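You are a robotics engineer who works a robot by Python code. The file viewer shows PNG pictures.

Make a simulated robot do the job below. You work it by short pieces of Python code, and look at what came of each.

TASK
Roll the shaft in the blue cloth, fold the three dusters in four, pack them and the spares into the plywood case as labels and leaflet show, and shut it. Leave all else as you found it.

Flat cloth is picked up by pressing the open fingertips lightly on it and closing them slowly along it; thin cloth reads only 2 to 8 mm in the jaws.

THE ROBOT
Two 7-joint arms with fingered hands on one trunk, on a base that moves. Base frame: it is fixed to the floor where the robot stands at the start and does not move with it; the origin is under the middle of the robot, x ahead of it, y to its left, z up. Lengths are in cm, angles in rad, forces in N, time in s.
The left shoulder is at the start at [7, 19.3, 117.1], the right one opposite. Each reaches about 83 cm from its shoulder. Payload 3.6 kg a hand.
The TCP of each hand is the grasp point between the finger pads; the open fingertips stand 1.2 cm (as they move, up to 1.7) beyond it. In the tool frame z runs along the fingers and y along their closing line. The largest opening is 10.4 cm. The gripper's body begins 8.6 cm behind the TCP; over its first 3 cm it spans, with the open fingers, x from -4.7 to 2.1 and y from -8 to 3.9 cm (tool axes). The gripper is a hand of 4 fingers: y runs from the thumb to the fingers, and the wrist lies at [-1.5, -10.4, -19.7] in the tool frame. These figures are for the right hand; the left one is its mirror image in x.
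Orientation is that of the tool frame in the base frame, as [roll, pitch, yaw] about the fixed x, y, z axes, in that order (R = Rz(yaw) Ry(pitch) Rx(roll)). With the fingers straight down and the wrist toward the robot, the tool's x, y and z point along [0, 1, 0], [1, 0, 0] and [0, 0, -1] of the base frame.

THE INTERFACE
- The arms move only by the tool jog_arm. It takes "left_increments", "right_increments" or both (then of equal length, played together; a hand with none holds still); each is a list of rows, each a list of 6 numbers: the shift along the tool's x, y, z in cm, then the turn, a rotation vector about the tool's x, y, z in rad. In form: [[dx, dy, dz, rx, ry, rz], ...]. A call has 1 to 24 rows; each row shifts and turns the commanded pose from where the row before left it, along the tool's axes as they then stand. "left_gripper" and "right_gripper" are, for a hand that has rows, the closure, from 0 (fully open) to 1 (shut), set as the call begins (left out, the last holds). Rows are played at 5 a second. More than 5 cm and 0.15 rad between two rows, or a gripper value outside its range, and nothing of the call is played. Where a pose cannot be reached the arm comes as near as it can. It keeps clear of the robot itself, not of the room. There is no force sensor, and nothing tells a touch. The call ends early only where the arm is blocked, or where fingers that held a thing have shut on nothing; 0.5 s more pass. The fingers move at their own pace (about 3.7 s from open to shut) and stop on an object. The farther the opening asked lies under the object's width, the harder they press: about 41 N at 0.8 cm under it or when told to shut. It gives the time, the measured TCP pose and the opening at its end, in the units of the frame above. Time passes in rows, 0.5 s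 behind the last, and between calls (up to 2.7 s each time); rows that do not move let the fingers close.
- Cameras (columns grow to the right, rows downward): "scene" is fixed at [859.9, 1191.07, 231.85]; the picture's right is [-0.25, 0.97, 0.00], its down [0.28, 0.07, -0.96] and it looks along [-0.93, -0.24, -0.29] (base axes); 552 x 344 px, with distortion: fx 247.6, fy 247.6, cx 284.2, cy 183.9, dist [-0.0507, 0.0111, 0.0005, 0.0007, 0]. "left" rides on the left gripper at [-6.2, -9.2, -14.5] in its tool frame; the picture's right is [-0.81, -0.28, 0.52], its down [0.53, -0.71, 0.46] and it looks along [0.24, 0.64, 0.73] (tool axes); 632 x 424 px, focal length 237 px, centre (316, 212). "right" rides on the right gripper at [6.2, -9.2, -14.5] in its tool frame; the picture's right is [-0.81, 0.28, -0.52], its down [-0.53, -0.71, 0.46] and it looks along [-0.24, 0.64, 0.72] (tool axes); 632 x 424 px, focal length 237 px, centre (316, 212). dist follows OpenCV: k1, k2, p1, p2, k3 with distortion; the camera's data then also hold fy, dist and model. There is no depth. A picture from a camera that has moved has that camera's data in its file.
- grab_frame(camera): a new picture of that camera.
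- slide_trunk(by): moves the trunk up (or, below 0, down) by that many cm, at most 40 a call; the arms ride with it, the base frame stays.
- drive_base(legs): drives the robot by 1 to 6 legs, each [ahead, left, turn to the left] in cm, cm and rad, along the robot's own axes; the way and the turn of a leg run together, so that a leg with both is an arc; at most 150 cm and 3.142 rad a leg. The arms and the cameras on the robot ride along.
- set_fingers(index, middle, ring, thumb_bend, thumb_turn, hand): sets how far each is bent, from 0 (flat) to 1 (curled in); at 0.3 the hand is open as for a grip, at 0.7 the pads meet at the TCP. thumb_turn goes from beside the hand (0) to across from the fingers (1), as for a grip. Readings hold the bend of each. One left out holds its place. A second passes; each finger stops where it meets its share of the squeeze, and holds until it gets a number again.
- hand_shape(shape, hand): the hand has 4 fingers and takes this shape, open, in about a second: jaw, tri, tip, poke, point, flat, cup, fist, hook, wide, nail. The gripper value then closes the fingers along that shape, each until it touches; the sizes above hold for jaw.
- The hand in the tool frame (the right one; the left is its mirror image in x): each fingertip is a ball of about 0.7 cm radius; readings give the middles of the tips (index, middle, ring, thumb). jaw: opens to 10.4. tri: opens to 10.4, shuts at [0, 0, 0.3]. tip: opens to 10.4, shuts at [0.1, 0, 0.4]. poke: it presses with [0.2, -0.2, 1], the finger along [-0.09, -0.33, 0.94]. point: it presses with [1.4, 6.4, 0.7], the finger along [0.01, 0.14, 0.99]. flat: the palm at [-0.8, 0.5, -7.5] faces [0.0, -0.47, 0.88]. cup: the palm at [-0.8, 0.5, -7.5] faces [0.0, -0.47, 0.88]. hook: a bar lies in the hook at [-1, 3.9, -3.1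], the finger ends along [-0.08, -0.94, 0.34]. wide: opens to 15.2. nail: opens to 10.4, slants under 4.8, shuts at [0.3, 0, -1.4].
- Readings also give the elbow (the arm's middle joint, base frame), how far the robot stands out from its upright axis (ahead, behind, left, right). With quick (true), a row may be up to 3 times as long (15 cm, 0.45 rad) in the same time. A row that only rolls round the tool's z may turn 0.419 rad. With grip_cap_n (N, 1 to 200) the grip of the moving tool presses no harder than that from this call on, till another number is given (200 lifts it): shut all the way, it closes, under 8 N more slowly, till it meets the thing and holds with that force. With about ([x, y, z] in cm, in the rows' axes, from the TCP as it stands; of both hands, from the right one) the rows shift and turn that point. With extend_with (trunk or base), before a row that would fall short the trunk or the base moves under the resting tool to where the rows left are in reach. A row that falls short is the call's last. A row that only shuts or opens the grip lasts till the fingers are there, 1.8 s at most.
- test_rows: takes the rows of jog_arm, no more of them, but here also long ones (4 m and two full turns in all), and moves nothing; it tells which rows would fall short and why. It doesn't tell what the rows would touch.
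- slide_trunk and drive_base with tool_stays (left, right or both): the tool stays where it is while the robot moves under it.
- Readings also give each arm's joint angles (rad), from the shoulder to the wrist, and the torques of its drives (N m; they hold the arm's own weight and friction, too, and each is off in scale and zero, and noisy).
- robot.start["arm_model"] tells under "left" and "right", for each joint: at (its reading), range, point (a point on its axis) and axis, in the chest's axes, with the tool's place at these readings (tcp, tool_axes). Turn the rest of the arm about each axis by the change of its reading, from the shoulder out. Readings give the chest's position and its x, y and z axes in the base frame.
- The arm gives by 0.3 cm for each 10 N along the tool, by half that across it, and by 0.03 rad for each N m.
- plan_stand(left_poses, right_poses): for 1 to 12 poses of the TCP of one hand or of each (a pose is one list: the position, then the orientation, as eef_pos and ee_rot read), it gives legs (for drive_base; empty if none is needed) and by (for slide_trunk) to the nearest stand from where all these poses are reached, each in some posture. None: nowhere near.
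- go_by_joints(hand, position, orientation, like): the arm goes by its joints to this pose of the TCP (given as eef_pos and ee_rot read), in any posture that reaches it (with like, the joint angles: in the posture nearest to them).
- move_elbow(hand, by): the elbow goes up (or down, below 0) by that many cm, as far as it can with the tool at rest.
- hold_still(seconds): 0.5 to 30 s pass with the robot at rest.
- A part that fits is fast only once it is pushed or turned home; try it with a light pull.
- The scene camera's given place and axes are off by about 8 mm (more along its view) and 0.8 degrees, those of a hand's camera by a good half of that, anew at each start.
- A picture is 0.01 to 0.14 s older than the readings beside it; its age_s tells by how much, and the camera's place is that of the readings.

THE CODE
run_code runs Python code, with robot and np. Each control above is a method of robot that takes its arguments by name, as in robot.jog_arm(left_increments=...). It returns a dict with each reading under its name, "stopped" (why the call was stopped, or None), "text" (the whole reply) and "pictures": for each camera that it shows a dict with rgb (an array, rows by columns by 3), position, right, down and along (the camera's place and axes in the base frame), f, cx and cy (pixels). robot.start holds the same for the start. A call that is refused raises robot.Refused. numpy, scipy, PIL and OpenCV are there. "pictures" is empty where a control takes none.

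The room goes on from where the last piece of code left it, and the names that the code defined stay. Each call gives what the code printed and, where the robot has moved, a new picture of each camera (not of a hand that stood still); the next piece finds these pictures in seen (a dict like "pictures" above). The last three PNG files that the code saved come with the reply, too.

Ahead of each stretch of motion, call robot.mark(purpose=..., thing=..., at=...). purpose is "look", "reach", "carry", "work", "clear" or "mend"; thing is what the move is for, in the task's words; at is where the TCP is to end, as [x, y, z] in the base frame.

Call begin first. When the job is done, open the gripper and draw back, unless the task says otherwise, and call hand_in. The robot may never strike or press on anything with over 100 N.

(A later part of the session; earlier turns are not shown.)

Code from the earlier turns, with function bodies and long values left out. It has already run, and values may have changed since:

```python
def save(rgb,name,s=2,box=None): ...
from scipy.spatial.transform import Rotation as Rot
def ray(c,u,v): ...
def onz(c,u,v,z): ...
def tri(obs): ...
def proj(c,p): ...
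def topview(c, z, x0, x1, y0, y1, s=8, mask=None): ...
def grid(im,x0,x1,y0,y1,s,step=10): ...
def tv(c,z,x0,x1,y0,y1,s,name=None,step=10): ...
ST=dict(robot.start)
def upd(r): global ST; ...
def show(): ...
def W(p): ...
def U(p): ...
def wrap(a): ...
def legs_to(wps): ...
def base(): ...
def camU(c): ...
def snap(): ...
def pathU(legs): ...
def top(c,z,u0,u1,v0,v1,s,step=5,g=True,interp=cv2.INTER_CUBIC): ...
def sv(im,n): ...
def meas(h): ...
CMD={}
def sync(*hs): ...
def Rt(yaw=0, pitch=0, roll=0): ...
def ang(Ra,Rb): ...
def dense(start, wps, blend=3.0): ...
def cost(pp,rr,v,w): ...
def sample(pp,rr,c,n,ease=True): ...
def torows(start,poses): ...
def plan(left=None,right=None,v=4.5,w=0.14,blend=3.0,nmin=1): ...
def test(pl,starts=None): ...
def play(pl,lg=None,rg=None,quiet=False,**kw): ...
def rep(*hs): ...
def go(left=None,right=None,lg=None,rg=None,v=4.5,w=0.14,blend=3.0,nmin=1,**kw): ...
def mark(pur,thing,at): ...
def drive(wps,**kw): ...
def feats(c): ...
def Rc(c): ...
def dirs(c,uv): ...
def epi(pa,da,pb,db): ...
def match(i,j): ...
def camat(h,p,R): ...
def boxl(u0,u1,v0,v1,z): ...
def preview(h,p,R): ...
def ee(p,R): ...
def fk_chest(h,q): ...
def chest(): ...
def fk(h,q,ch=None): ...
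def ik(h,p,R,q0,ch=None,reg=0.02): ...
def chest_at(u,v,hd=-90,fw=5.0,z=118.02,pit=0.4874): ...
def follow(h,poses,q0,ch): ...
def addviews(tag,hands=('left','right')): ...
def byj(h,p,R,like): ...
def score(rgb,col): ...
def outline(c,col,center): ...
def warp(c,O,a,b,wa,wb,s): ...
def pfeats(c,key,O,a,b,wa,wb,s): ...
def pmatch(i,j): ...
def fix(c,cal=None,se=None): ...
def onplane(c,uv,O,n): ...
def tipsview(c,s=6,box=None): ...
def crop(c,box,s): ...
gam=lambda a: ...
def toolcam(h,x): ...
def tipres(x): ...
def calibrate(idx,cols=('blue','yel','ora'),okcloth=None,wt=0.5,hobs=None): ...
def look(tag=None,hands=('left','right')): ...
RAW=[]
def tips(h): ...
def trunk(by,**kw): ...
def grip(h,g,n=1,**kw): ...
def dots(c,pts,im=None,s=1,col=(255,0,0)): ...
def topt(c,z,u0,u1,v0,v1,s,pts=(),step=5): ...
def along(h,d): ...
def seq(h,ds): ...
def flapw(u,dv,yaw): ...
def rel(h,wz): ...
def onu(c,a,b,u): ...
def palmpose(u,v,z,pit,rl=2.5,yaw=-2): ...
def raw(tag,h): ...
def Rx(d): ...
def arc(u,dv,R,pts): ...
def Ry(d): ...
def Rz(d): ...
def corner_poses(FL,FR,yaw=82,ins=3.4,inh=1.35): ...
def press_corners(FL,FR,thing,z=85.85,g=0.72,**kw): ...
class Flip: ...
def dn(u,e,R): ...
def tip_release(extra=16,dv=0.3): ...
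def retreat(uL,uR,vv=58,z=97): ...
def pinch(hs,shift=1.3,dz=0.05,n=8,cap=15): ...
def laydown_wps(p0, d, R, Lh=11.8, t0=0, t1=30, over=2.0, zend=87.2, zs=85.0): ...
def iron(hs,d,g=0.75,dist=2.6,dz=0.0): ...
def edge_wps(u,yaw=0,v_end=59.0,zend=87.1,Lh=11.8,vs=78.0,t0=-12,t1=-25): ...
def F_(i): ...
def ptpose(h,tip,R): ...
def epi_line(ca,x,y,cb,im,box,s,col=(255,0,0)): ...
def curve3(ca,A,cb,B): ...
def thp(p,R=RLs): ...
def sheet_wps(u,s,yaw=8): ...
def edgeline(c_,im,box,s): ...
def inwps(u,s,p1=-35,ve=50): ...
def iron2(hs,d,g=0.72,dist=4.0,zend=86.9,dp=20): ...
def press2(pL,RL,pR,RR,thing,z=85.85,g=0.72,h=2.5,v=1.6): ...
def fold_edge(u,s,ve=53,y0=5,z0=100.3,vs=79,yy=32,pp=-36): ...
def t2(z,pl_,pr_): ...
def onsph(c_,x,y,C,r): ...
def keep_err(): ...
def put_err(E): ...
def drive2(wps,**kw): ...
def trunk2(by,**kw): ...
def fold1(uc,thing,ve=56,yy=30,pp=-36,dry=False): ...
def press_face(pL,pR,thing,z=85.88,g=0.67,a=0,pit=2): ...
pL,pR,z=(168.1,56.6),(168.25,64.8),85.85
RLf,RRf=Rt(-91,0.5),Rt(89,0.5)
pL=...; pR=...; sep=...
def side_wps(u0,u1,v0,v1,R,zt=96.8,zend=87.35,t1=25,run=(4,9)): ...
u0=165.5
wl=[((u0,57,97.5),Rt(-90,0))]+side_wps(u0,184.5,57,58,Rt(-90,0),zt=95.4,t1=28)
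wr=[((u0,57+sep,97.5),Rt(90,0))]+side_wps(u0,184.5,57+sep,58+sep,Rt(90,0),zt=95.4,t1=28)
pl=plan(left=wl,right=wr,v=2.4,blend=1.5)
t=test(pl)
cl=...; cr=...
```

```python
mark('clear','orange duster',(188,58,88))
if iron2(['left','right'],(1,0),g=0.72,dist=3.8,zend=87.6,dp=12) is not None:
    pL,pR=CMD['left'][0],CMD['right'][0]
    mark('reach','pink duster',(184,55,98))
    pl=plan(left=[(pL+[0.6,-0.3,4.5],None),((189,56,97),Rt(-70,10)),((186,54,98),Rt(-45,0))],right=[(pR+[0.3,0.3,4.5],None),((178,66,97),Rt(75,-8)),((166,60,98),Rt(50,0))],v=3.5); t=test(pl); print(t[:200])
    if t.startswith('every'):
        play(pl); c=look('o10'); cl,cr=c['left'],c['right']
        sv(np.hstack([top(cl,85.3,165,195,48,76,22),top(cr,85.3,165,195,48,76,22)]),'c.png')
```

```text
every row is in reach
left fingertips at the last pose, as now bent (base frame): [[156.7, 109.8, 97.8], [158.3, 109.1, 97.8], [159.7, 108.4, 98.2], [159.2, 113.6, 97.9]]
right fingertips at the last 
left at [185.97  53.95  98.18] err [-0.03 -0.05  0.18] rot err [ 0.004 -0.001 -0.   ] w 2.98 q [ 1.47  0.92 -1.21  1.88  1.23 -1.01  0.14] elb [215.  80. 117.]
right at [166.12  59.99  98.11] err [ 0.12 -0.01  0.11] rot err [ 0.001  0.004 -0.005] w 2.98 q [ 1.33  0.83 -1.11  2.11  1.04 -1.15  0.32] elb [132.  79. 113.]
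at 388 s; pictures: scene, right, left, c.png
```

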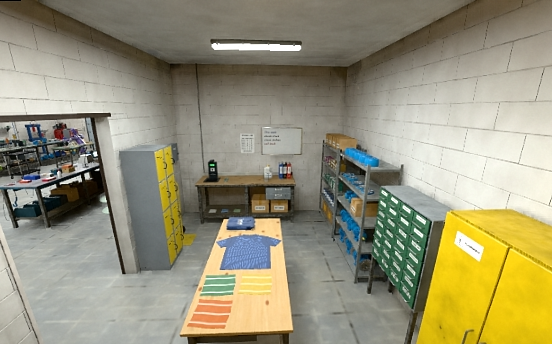

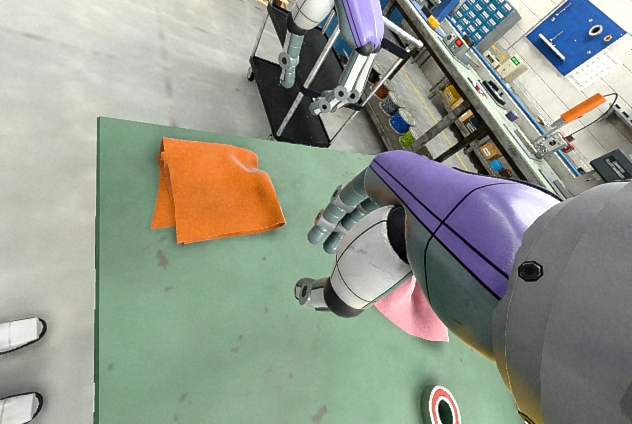

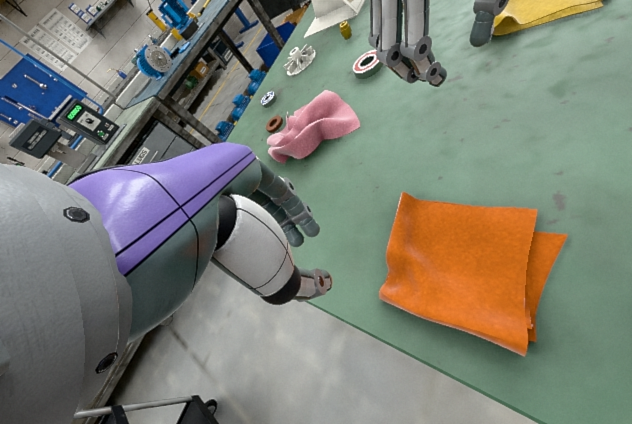

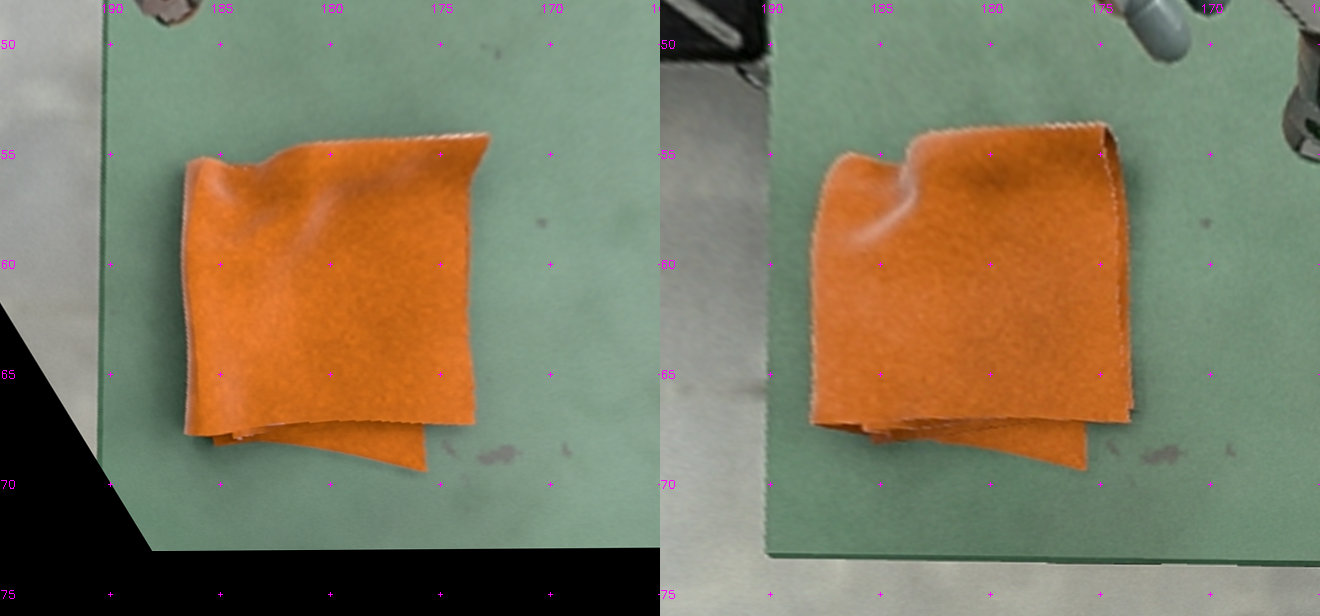

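```python
def raws(tag,h): return fix([r for r in RAW if r['tag']==tag and r['hand']==h][-1])
vs=[('y27','right'),('y38','left'),('y42','left'),('o3','right'),('y41','right'),('o1','left')]
ims=[top(raws(*v),85.3,148,176,14,46,16) for v in vs]
sv(np.vstack([np.hstack(ims[:3]),np.hstack(ims[3:])]),'a.png')
sv(np.hstack([crop(raws('y38','left'),(50,30,230,190),4),crop(raws('o3','right'),(350,0,510,160),4)]),'b.png')
```

```text
at 388 s; pictures: a.png, b.png
```

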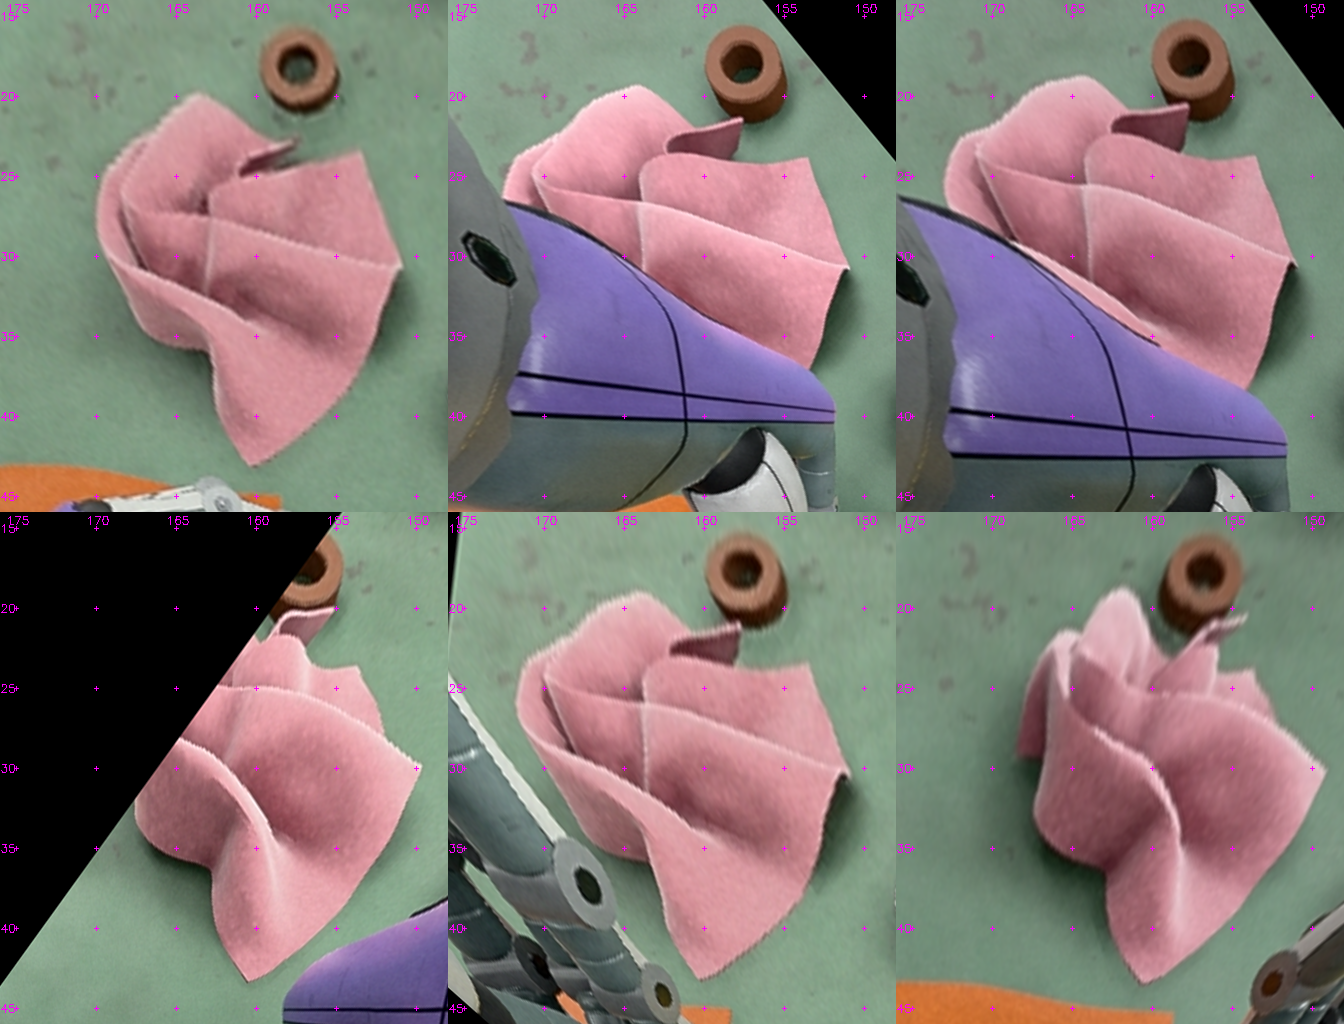

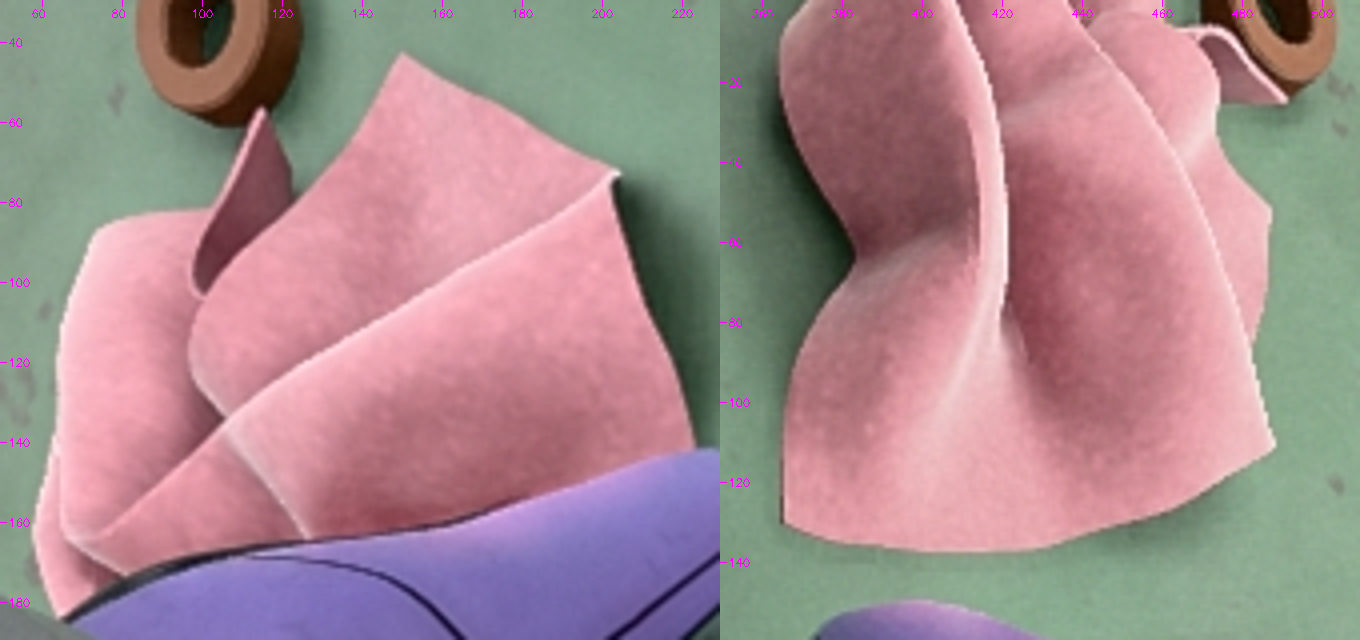

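```python
def stand(left=None,right=None):
    kw={}
    if left: kw['left_poses']=[ee(*w) for w in left]
    if right: kw['right_poses']=[ee(*w) for w in right]
    r=robot.plan_stand(**kw); return r['text']
print(base(),ST['trunk travel left (down, up)'],ST['stands out'])
print(stand(left=[((155.3,25.7,86),Rt(-90,0))],right=[((160,40,86),Rt(-10,0))]))
print(stand(left=[((155.3,25.7,86),Rt(-70,0))]))
print(stand(left=[((148.5,10.5,86),Rt(0,0))]))
print(stand(left=[((148.5,10.5,86),Rt(0,25))]))
```

```text
[172.8 104.5 -89.5] [-47.4, 6.2] [57.0, 26.0, 50.0, 48.0]
legs: [[22.5, -15.0, 0.0], [0.0, 0.0, -0.262]]
by: -10.0
legs: [[22.5, -15.0, 0.0]]
by: -10.0
legs: [[22.5, -22.5, 0.0], [0.0, 0.0, -0.524]]
by: -10.0
legs: [[22.5, -22.5, 0.0]]
by: -20.0
at 388 s; pictures: scene
```

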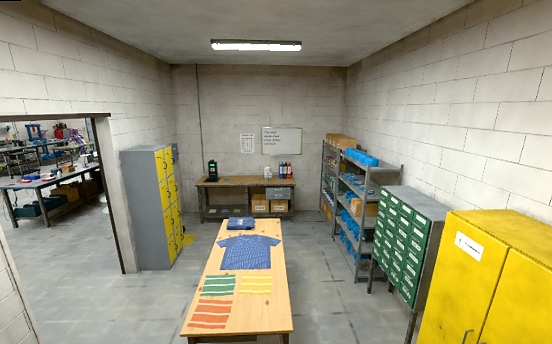

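```python
mark('reach','pink duster',(158.9,41,92))
drive2([(161,103,-90)])
RA=Rt(-28,0.5)
pl=plan(right=[((158.3,42,92),RA)],left=[((177,48,98),Rt(-50,5))]); t=test(pl); print(t[:200])
print(test(plan(right=[((158.3,42,92),RA),((158.9,40,85.8),RA)]))[:200])
```

```text
base [160.8 103.1 -90.2]
left at [173.57  52.43  98.18] err [-0.03 -0.04  0.18] rot err [ 0.004 -0.001 -0.   ] w 2.98 q [ 1.47  0.92 -1.21  1.88  1.23 -1.    0.13] elb [203.  78. 116.]
right at [153.82  58.7   98.07] err [ 0.12 -0.01  0.11] rot err [ 0.001  0.004 -0.005] w 2.98 q [ 1.33  0.83 -1.11  2.11  1.05 -1.16  0.31] elb [120.  79. 113.]
every row is in reach
left fingertips at the last pose, as now bent (base frame): [[150.1, 101.4, 98.0], [151.6, 100.5, 98.0], [153.0, 99.7, 98.4], [153.0, 104.9, 97.7]]
right fingertips at the last p
every row is in reach
right fingertips at the last pose, as now bent (base frame): [[137.5, 87.3, 85.5], [135.8, 87.6, 85.5], [134.3, 87.8, 85.9], [137.6, 91.8, 85.6]]
at 390 s; pictures: scene, right, left
```

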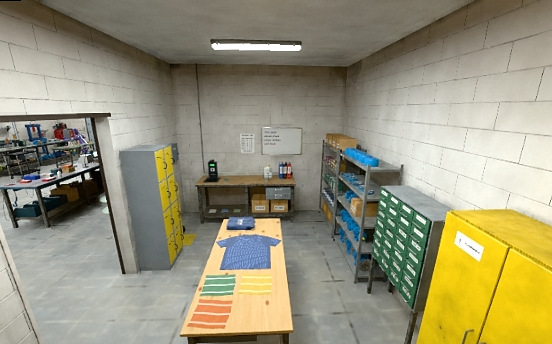

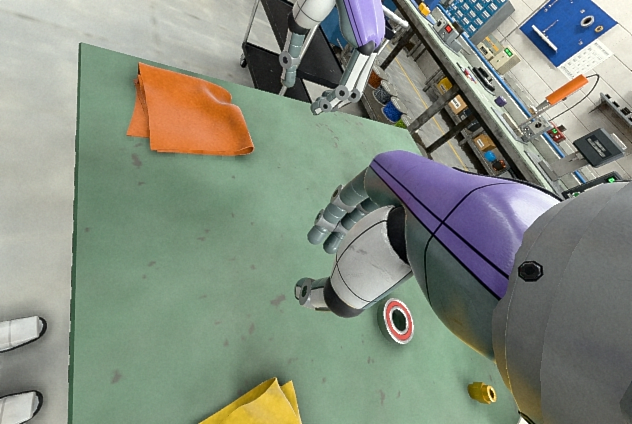

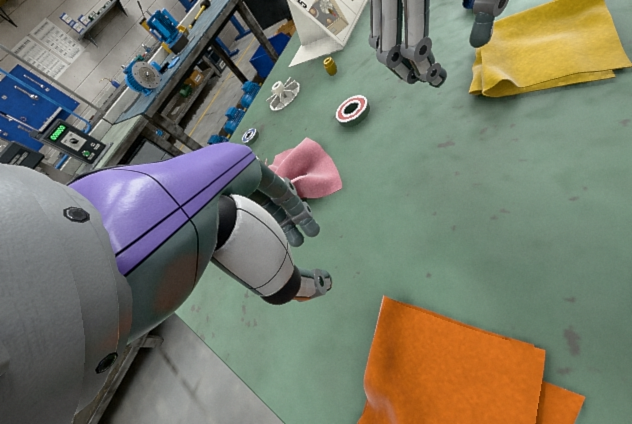

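```python
c=look('p0'); sv(crop(c['left'],(455,0,632,110),6),'a.png')
mark('reach','pink duster',(158.9,40,85.85))
go(right=[((158.5,41,92),RA),((158.9,40,88.5),RA),((158.9,40,85.85),RA)],left=[((178,47,97),Rt(-65,5))],v=3,blend=2,rg=0.68)
print(tips('right').round(2).tolist())
c=look('p1'); cl,cr=c['left'],c['right']; T_=tips('right')
sv(np.hstack([topt(cl,85.2,146,176,16,48,20,T_),topt(cr,85.2,146,176,16,48,20,T_)]),'c.png')
```

```text
left at [177.93  47.08  97.23] err [-0.07  0.08  0.23] rot err [ 0.004 -0.004  0.002] w 2.98 q [ 1.44  0.84 -1.11  1.44  1.71 -1.04 -0.73] elb [201.  77. 116.]
right at [158.89  39.91  86.23] err [-0.01 -0.09  0.38] rot err [-0.002  0.004 -0.002] w 3.39 q [ 1.34  0.02 -1.14  0.95  0.23 -1.38  1.38] elb [143.  71. 109.]
[[158.29, 37.51, 85.92], [156.76, 38.33, 85.84], [155.36, 39.01, 86.3], [160.01, 42.14, 85.87]]
at 394 s; pictures: scene, right, left, a.png, c.png
```

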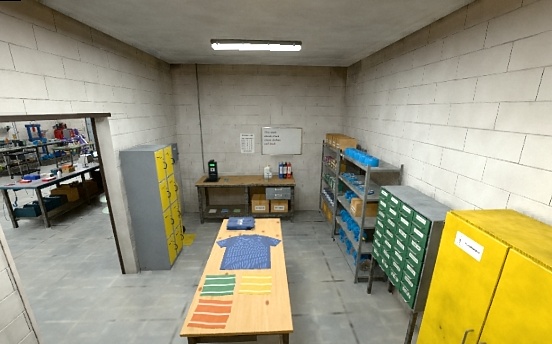

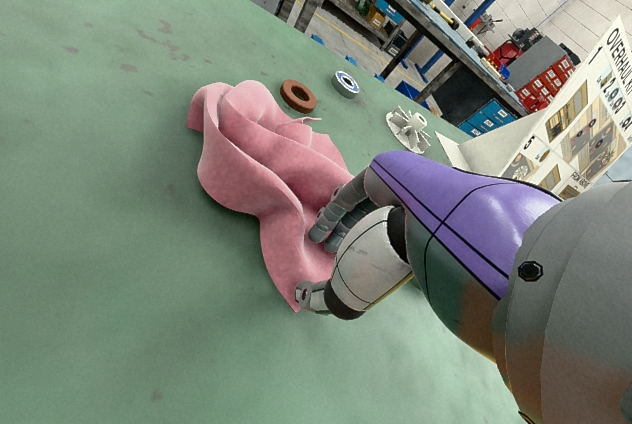

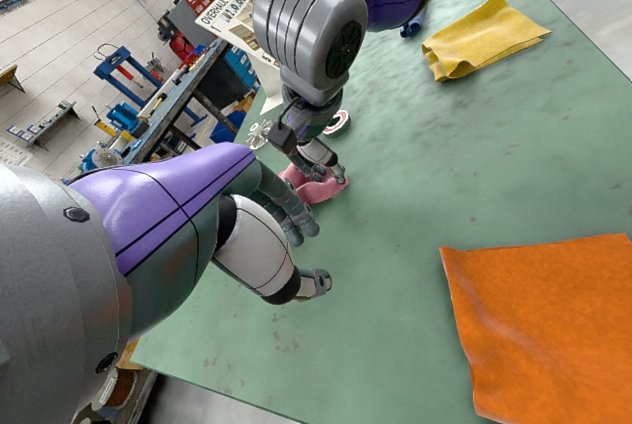

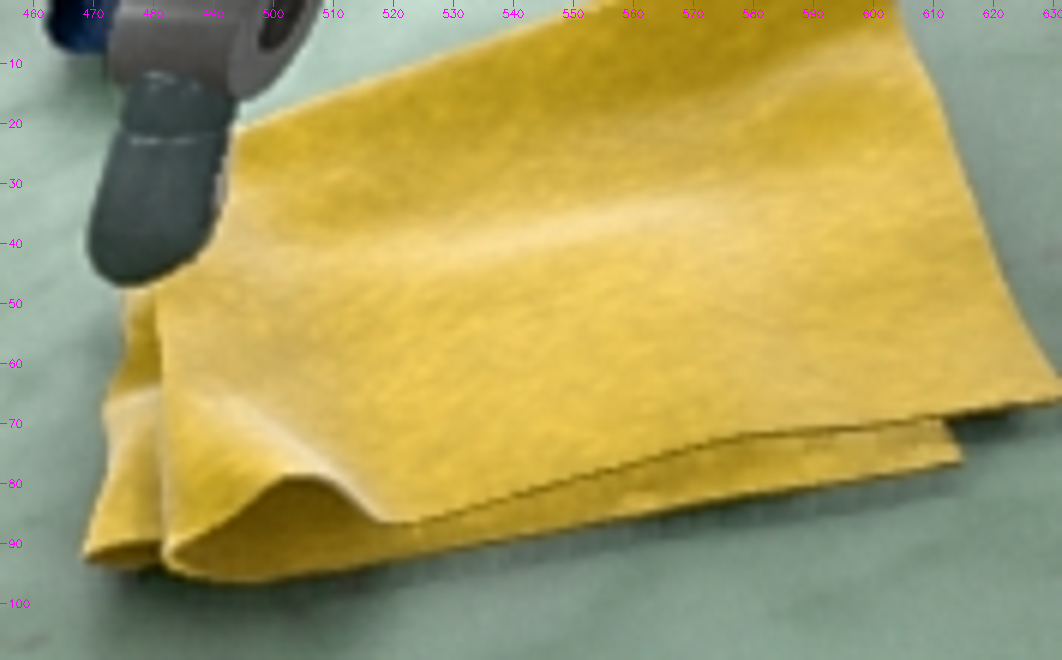

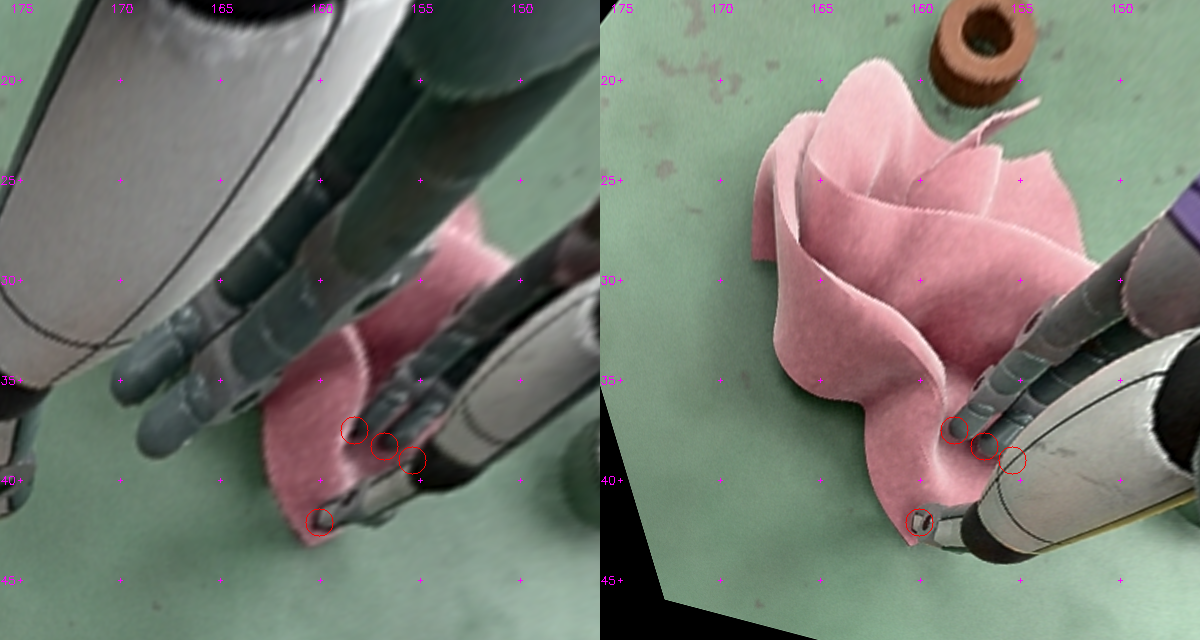

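```python
mark('carry','pink duster',(155,63,87.8))
pinch(['right'],shift=-0.8,dz=0.03,n=8)
if ST['right_fingertips'][3][1]<-0.6:
    p=CMD['right'][0]
    go(right=[(p+[0,0.8,1.6],None),((159,52,87.8),Rt(-10,0)),((155,63,87.8),Rt(15,0))],left=[((172,44,96),Rt(-70,0))],v=2.5,blend=2)
    print(ST['right_fingertips'])
c=look('p2'); cl,cr=c['left'],c['right']
sv(np.hstack([top(cl,85.2,143,176,32,68,19),top(cr,85.2,143,176,32,68,19)]),'c.png')
```

```text
right at [159.31  40.5   86.32] err [ 0.04 -0.21  0.51] rot err [-0.003  0.004 -0.002] w 0.0 q [ 1.34  0.03 -1.17  0.99  0.24 -1.4   1.41] elb [143.  71. 109.]
right [[0.29, 0.43, 0.43], [-1.06, 0.54, 0.52], [-2.71, 0.02, 0.08], [-0.12, -0.99, 0.39]]
left at [171.98  43.92  96.11] err [-0.02 -0.08  0.11] rot err [ 0.001 -0.003  0.   ] w 2.98 q [ 1.53  0.58 -1.17  1.2   1.63 -1.13 -0.76] elb [195.  72. 116.]
right at [155.15  63.01  87.92] err [0.15 0.01 0.12] rot err [ 0.003  0.004 -0.001] w 0.0 q [ 1.09  0.71 -1.31  2.21  0.32 -1.39  1.14] elb [123.  81. 107.]
[[0.29, 0.43, 0.43], [-1.1, 0.38, 0.41], [-2.71, 0.02, 0.08], [-0.12, -0.99, 0.39]]
at 400 s; pictures: scene, right, left, c.png
```

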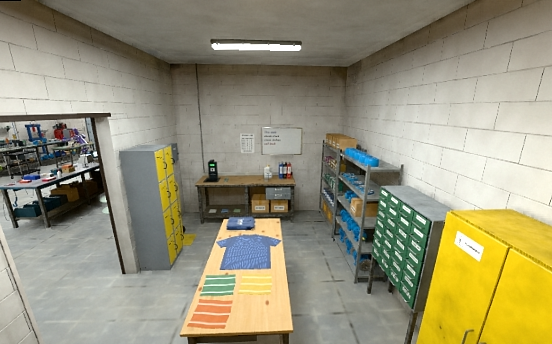

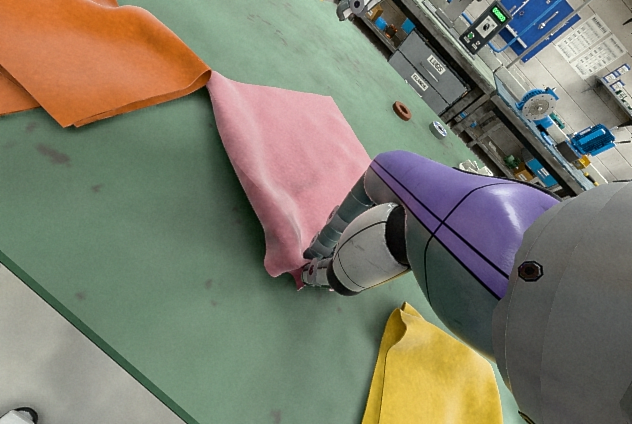

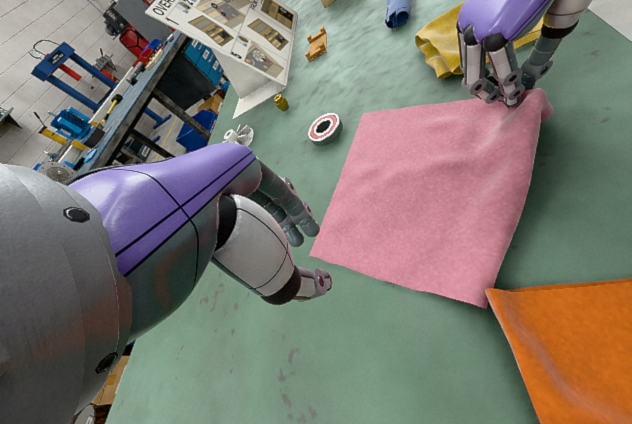

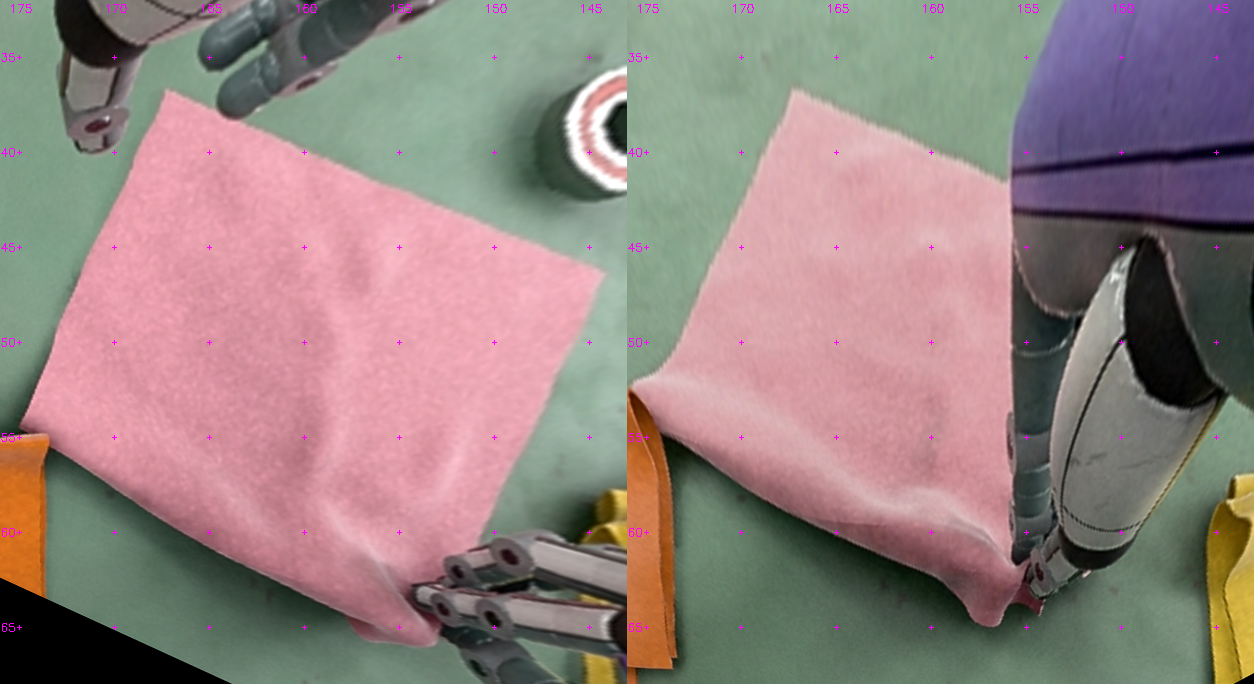

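```python
p,R=CMD['right']
mark('clear','pink duster',p+[-0.8,3.5,0])
play({'right':[(p+np.array(d),Rt(15,8*f)) for d,f in (((0,0,-0.3),0.1),((-0.1,0.3,-0.6),0.3),((-0.25,1.0,-0.7),0.6),((-0.45,2.0,-0.7),0.9),((-0.7,3.2,-0.6),1),((-0.9,4.3,-0.2),1),((-1.0,5,1.0),1))]},rg=0.7,quiet=True)
mark('reach','pink duster',(151,58,94.5))
go(right=[(CMD['right'][0]+[0,0,4],None),((150.5,59,94.5),Rt(-8,-8))],left=[((170,51,94.5),Rt(-35,-8))],v=3,blend=2)
c=look('p3'); cl,cr=c['left'],c['right']
sv(np.hstack([top(cl,85.2,141,179,33,73,17),top(cr,85.2,141,179,33,73,17)]),'c.png')
```

```text
left at [169.99  50.91  94.66] err [-0.01 -0.09  0.16] rot err [ 0.002  0.002 -0.002] w 2.98 q [ 1.52  0.72 -1.33  1.75  1.08 -1.13  0.43] elb [198.  74. 116.]
right at [150.63  58.95  94.67] err [ 0.13 -0.05  0.17] rot err [ 0.005  0.002 -0.008] w 3.24 q [ 1.2   0.66 -1.07  2.14  0.6  -1.75  1.29] elb [124.  78. 109.]
at 403 s; pictures: scene, right, left, c.png
```

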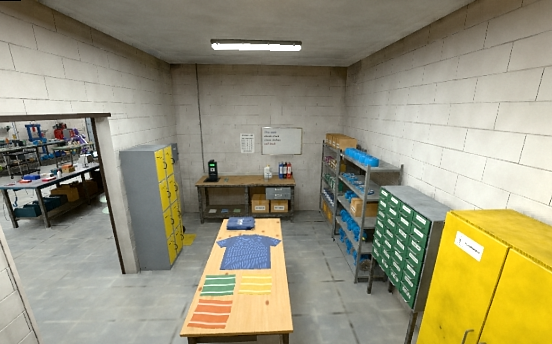

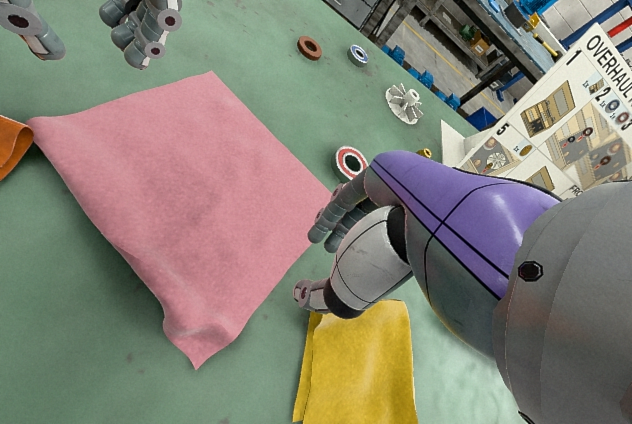

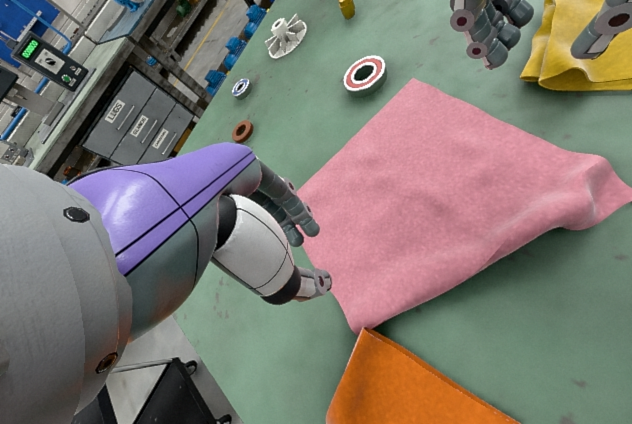

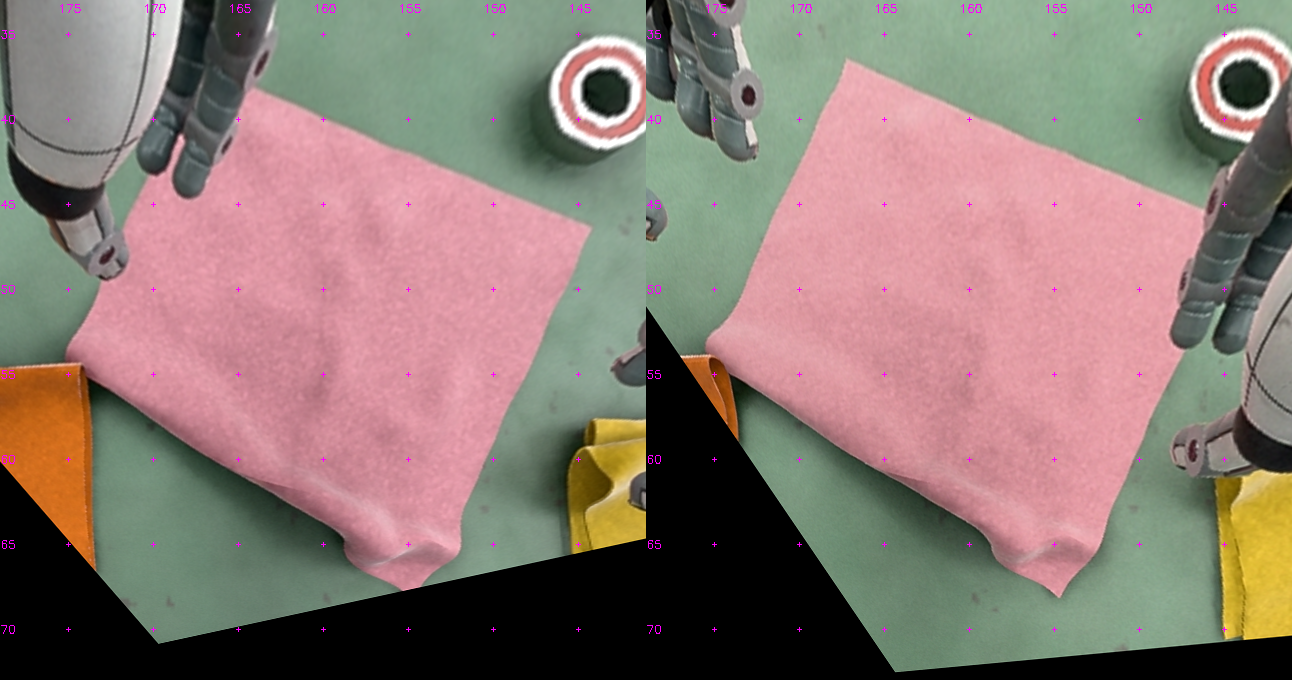

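```python
if press2((168.5,49.65),Rt(-28,0.5),(152.5,56.45),Rt(-19,0.5),'pink duster',z=85.8,g=0.70,v=2.0):
    mark('work','pink duster',(168.5,49.65,86))
    pinch(['left','right'],shift=0,dz=0.05,n=8)
    c=look('p4'); cl,cr=c['left'],c['right']
    sv(np.vstack([np.hstack([crop(cr,(260,220,360,320),5),crop(cl,(490,40,590,140),5)]),np.hstack([crop(cl,(272,220,372,320),5),crop(cr,(40,40,140,140),5)])]),'a.png')
```

```text
left at [168.46  49.65  86.2 ] err [-0.04 -0.    0.4 ] rot err [0.004 0.003 0.   ] w 3.19 q [ 1.33  0.67 -1.37  1.68  0.72 -0.89  0.66] elb [197.  76. 111.]
right at [152.66  56.44  86.21] err [ 0.16 -0.01  0.41] rot err [-0.001  0.003 -0.004] w 3.3 q [ 1.09  0.52 -1.24  1.93  0.21 -1.66  1.51] elb [128.  78. 105.]
[[166.76, 47.92, 85.9], [168.33, 47.06, 85.82], [169.76, 46.38, 86.17], [169.57, 51.65, 85.86], [152.48, 54.1, 85.82], [150.85, 54.6, 85.74], [149.2, 55.17, 86.13], [153.47, 58.74, 86.01]]
[[-0.69, 2.32, 0.32], [1.1, 2.35, 0.39], [2.68, 2.28, 0.03], [0.04, -2.29, 0.32]] [[0.6, 2.27, 0.41], [-1.11, 2.33, 0.5], [-2.85, 2.34, 0.11], [0.0, -2.44, 0.17]]
left at [168.44  49.62  86.21] err [-0.06 -0.03  0.46] rot err [0.004 0.003 0.   ] w 0.0 q [ 1.33  0.67 -1.37  1.68  0.72 -0.89  0.66] elb [197.  76. 111.]
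right at [152.71  56.43  86.27] err [ 0.21 -0.02  0.52] rot err [-0.002  0.001 -0.004] w 0.0 q [ 1.09  0.52 -1.24  1.93  0.21 -1.66  1.51] elb [128.  78. 105.]
left [[-0.62, 0.44, 0.47], [1.09, -0.2, 0.32], [2.68, -0.02, 0.08], [-0.13, -0.74, 0.33]]
right [[0.25, 0.23, 0.48], [-0.94, -0.03, 0.42], [-2.72, -0.04, 0.09], [-0.04, -1.17, 0.27]]
at 408 s; pictures: scene, right, left, a.png
```

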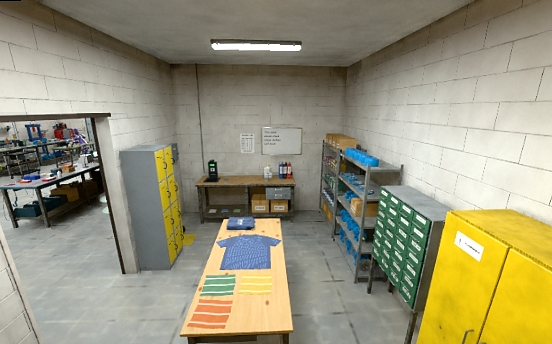

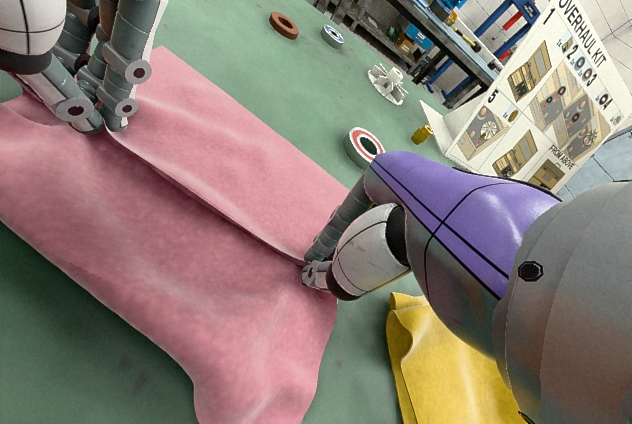

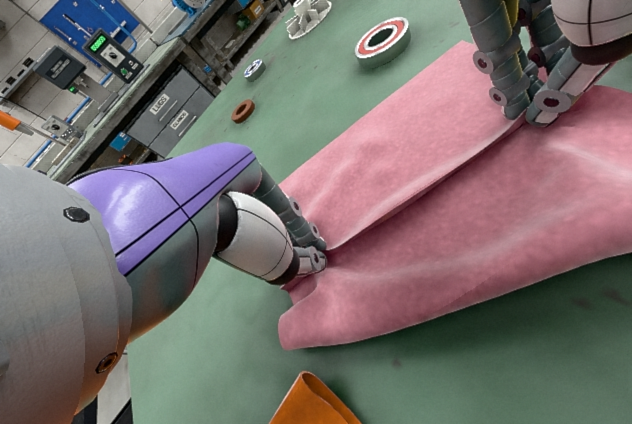

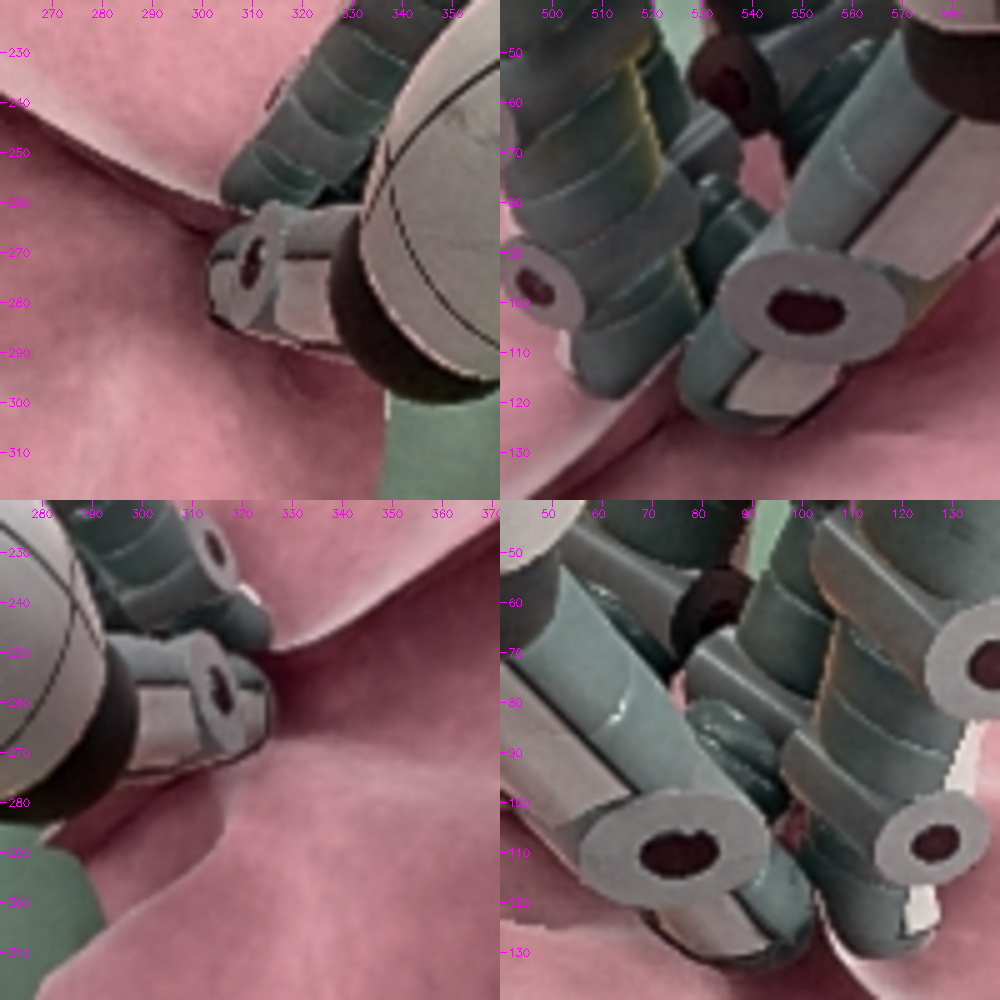

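```python
pL,pR=CMD['left'][0],CMD['right'][0]; sep=np.linalg.norm((pL-pR)[:2])-0.2; print(sep)
go(left=[(pL+[-0.05,0,4],None)],right=[(pR+[0.05,0,4],None)],v=1.3)
print(ST['left_fingertips'],ST['right_fingertips'])
c=look('p5'); cl,cr=c['left'],c['right']
sv(np.vstack([np.hstack([crop(cr,(260,220,360,320),5),crop(cl,(490,40,590,140),5)]),np.hstack([crop(cl,(272,220,372,320),5),crop(cr,(40,40,140,140),5)])]),'a.png')
```

```text
17.18498258442016
left at [168.47  49.61  89.95] err [ 0.02 -0.04  0.2 ] rot err [ 0.005 -0.001  0.   ] w 0.0 q [ 1.38  0.7  -1.34  1.75  0.78 -0.97  0.66] elb [198.  75. 112.]
right at [152.63  56.45  89.89] err [0.09 0.   0.14] rot err [-0.     0.004 -0.004] w 0.0 q [ 1.14  0.53 -1.2   2.01  0.27 -1.75  1.49] elb [128.  77. 106.]
[[-0.62, 0.44, 0.47], [1.09, -0.2, 0.32], [2.68, -0.02, 0.08], [-0.13, -0.74, 0.33]] [[0.24, 0.28, 0.39], [-0.94, -0.03, 0.42], [-2.72, -0.04, 0.09], [-0.04, -1.17, 0.27]]
at 410 s; pictures: scene, right, left, a.png
```

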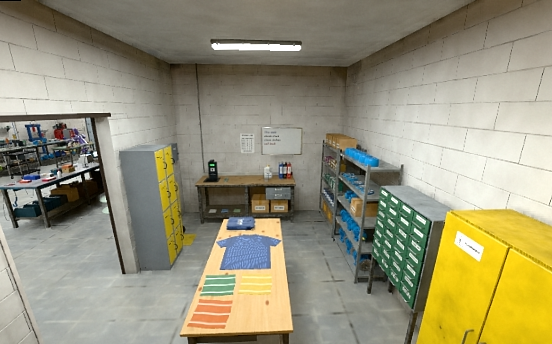

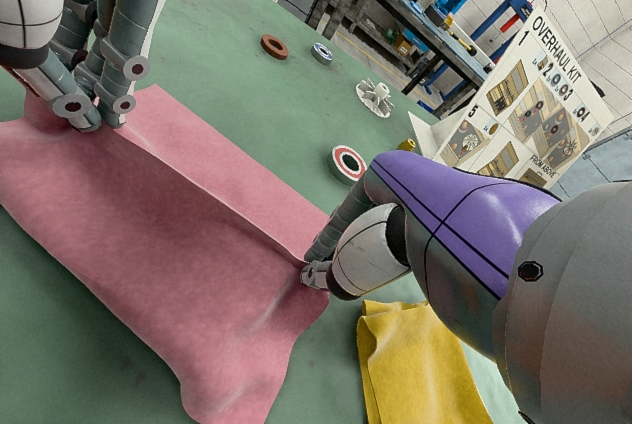

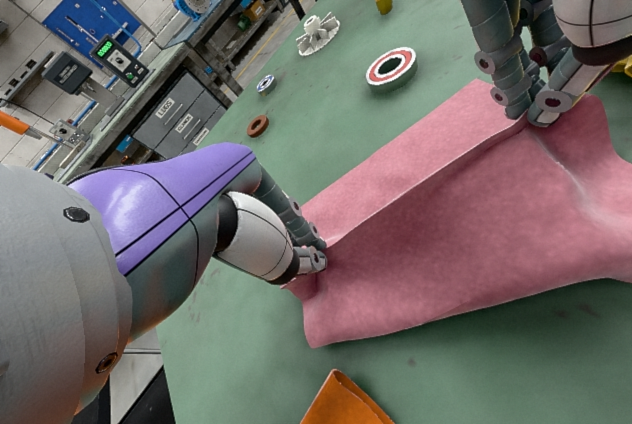

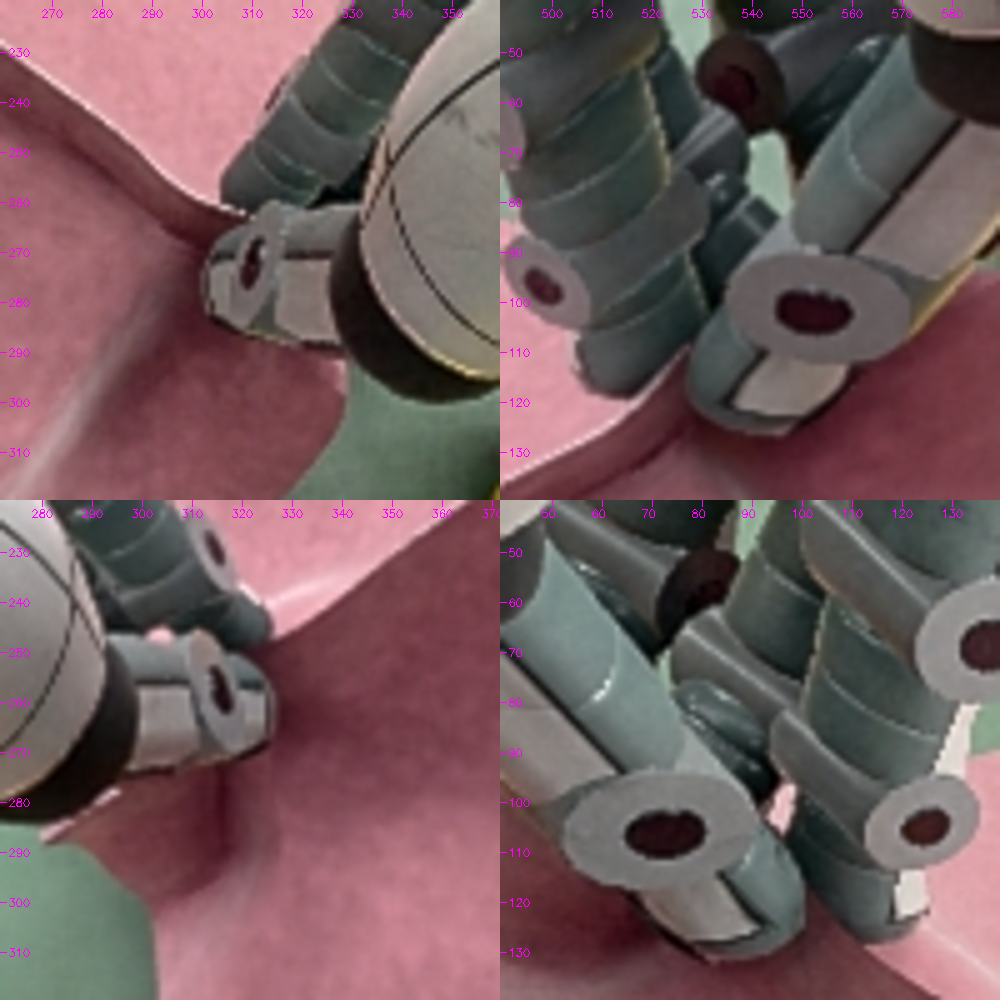

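```python
uc=159.5
mark('work','pink duster',(uc+sep/2,58,100.8))
pl=plan(left=[((168.4,53,97),Rt(-18,0)),((uc+sep/2,58,100.8),Rt(-8,-4))],right=[((151.6,56.6,97),Rt(-5,0)),((uc-sep/2,58,100.8),Rt(8,-4))],v=2.0)
print(max(np.linalg.norm(a[0]-b[0]) for a,b in zip(pl['left'],pl['right']))); play(pl)
c=look('p6'); cl,cr=c['left'],c['right']
sv(crop(cl,(270,60,632,400),2.8),'a.png'); sv(crop(cr,(0,60,362,400),2.8),'b.png')
```

```text
17.236744963312066
left at [168.06  57.91 101.05] err [-0.03 -0.09  0.25] rot err [ 0.004 -0.004  0.   ] w 0.0 q [ 1.52  0.7  -1.24  2.18  0.81 -1.6   1.19] elb [198.  74. 116.]
right at [151.03  57.96 100.97] err [ 0.12 -0.04  0.17] rot err [-0.     0.002 -0.   ] w 0.0 q [ 1.33  0.72 -1.02  2.2   0.76 -1.66  1.04] elb [123.  77. 112.]
at 413 s; pictures: scene, right, left, a.png, b.png
```

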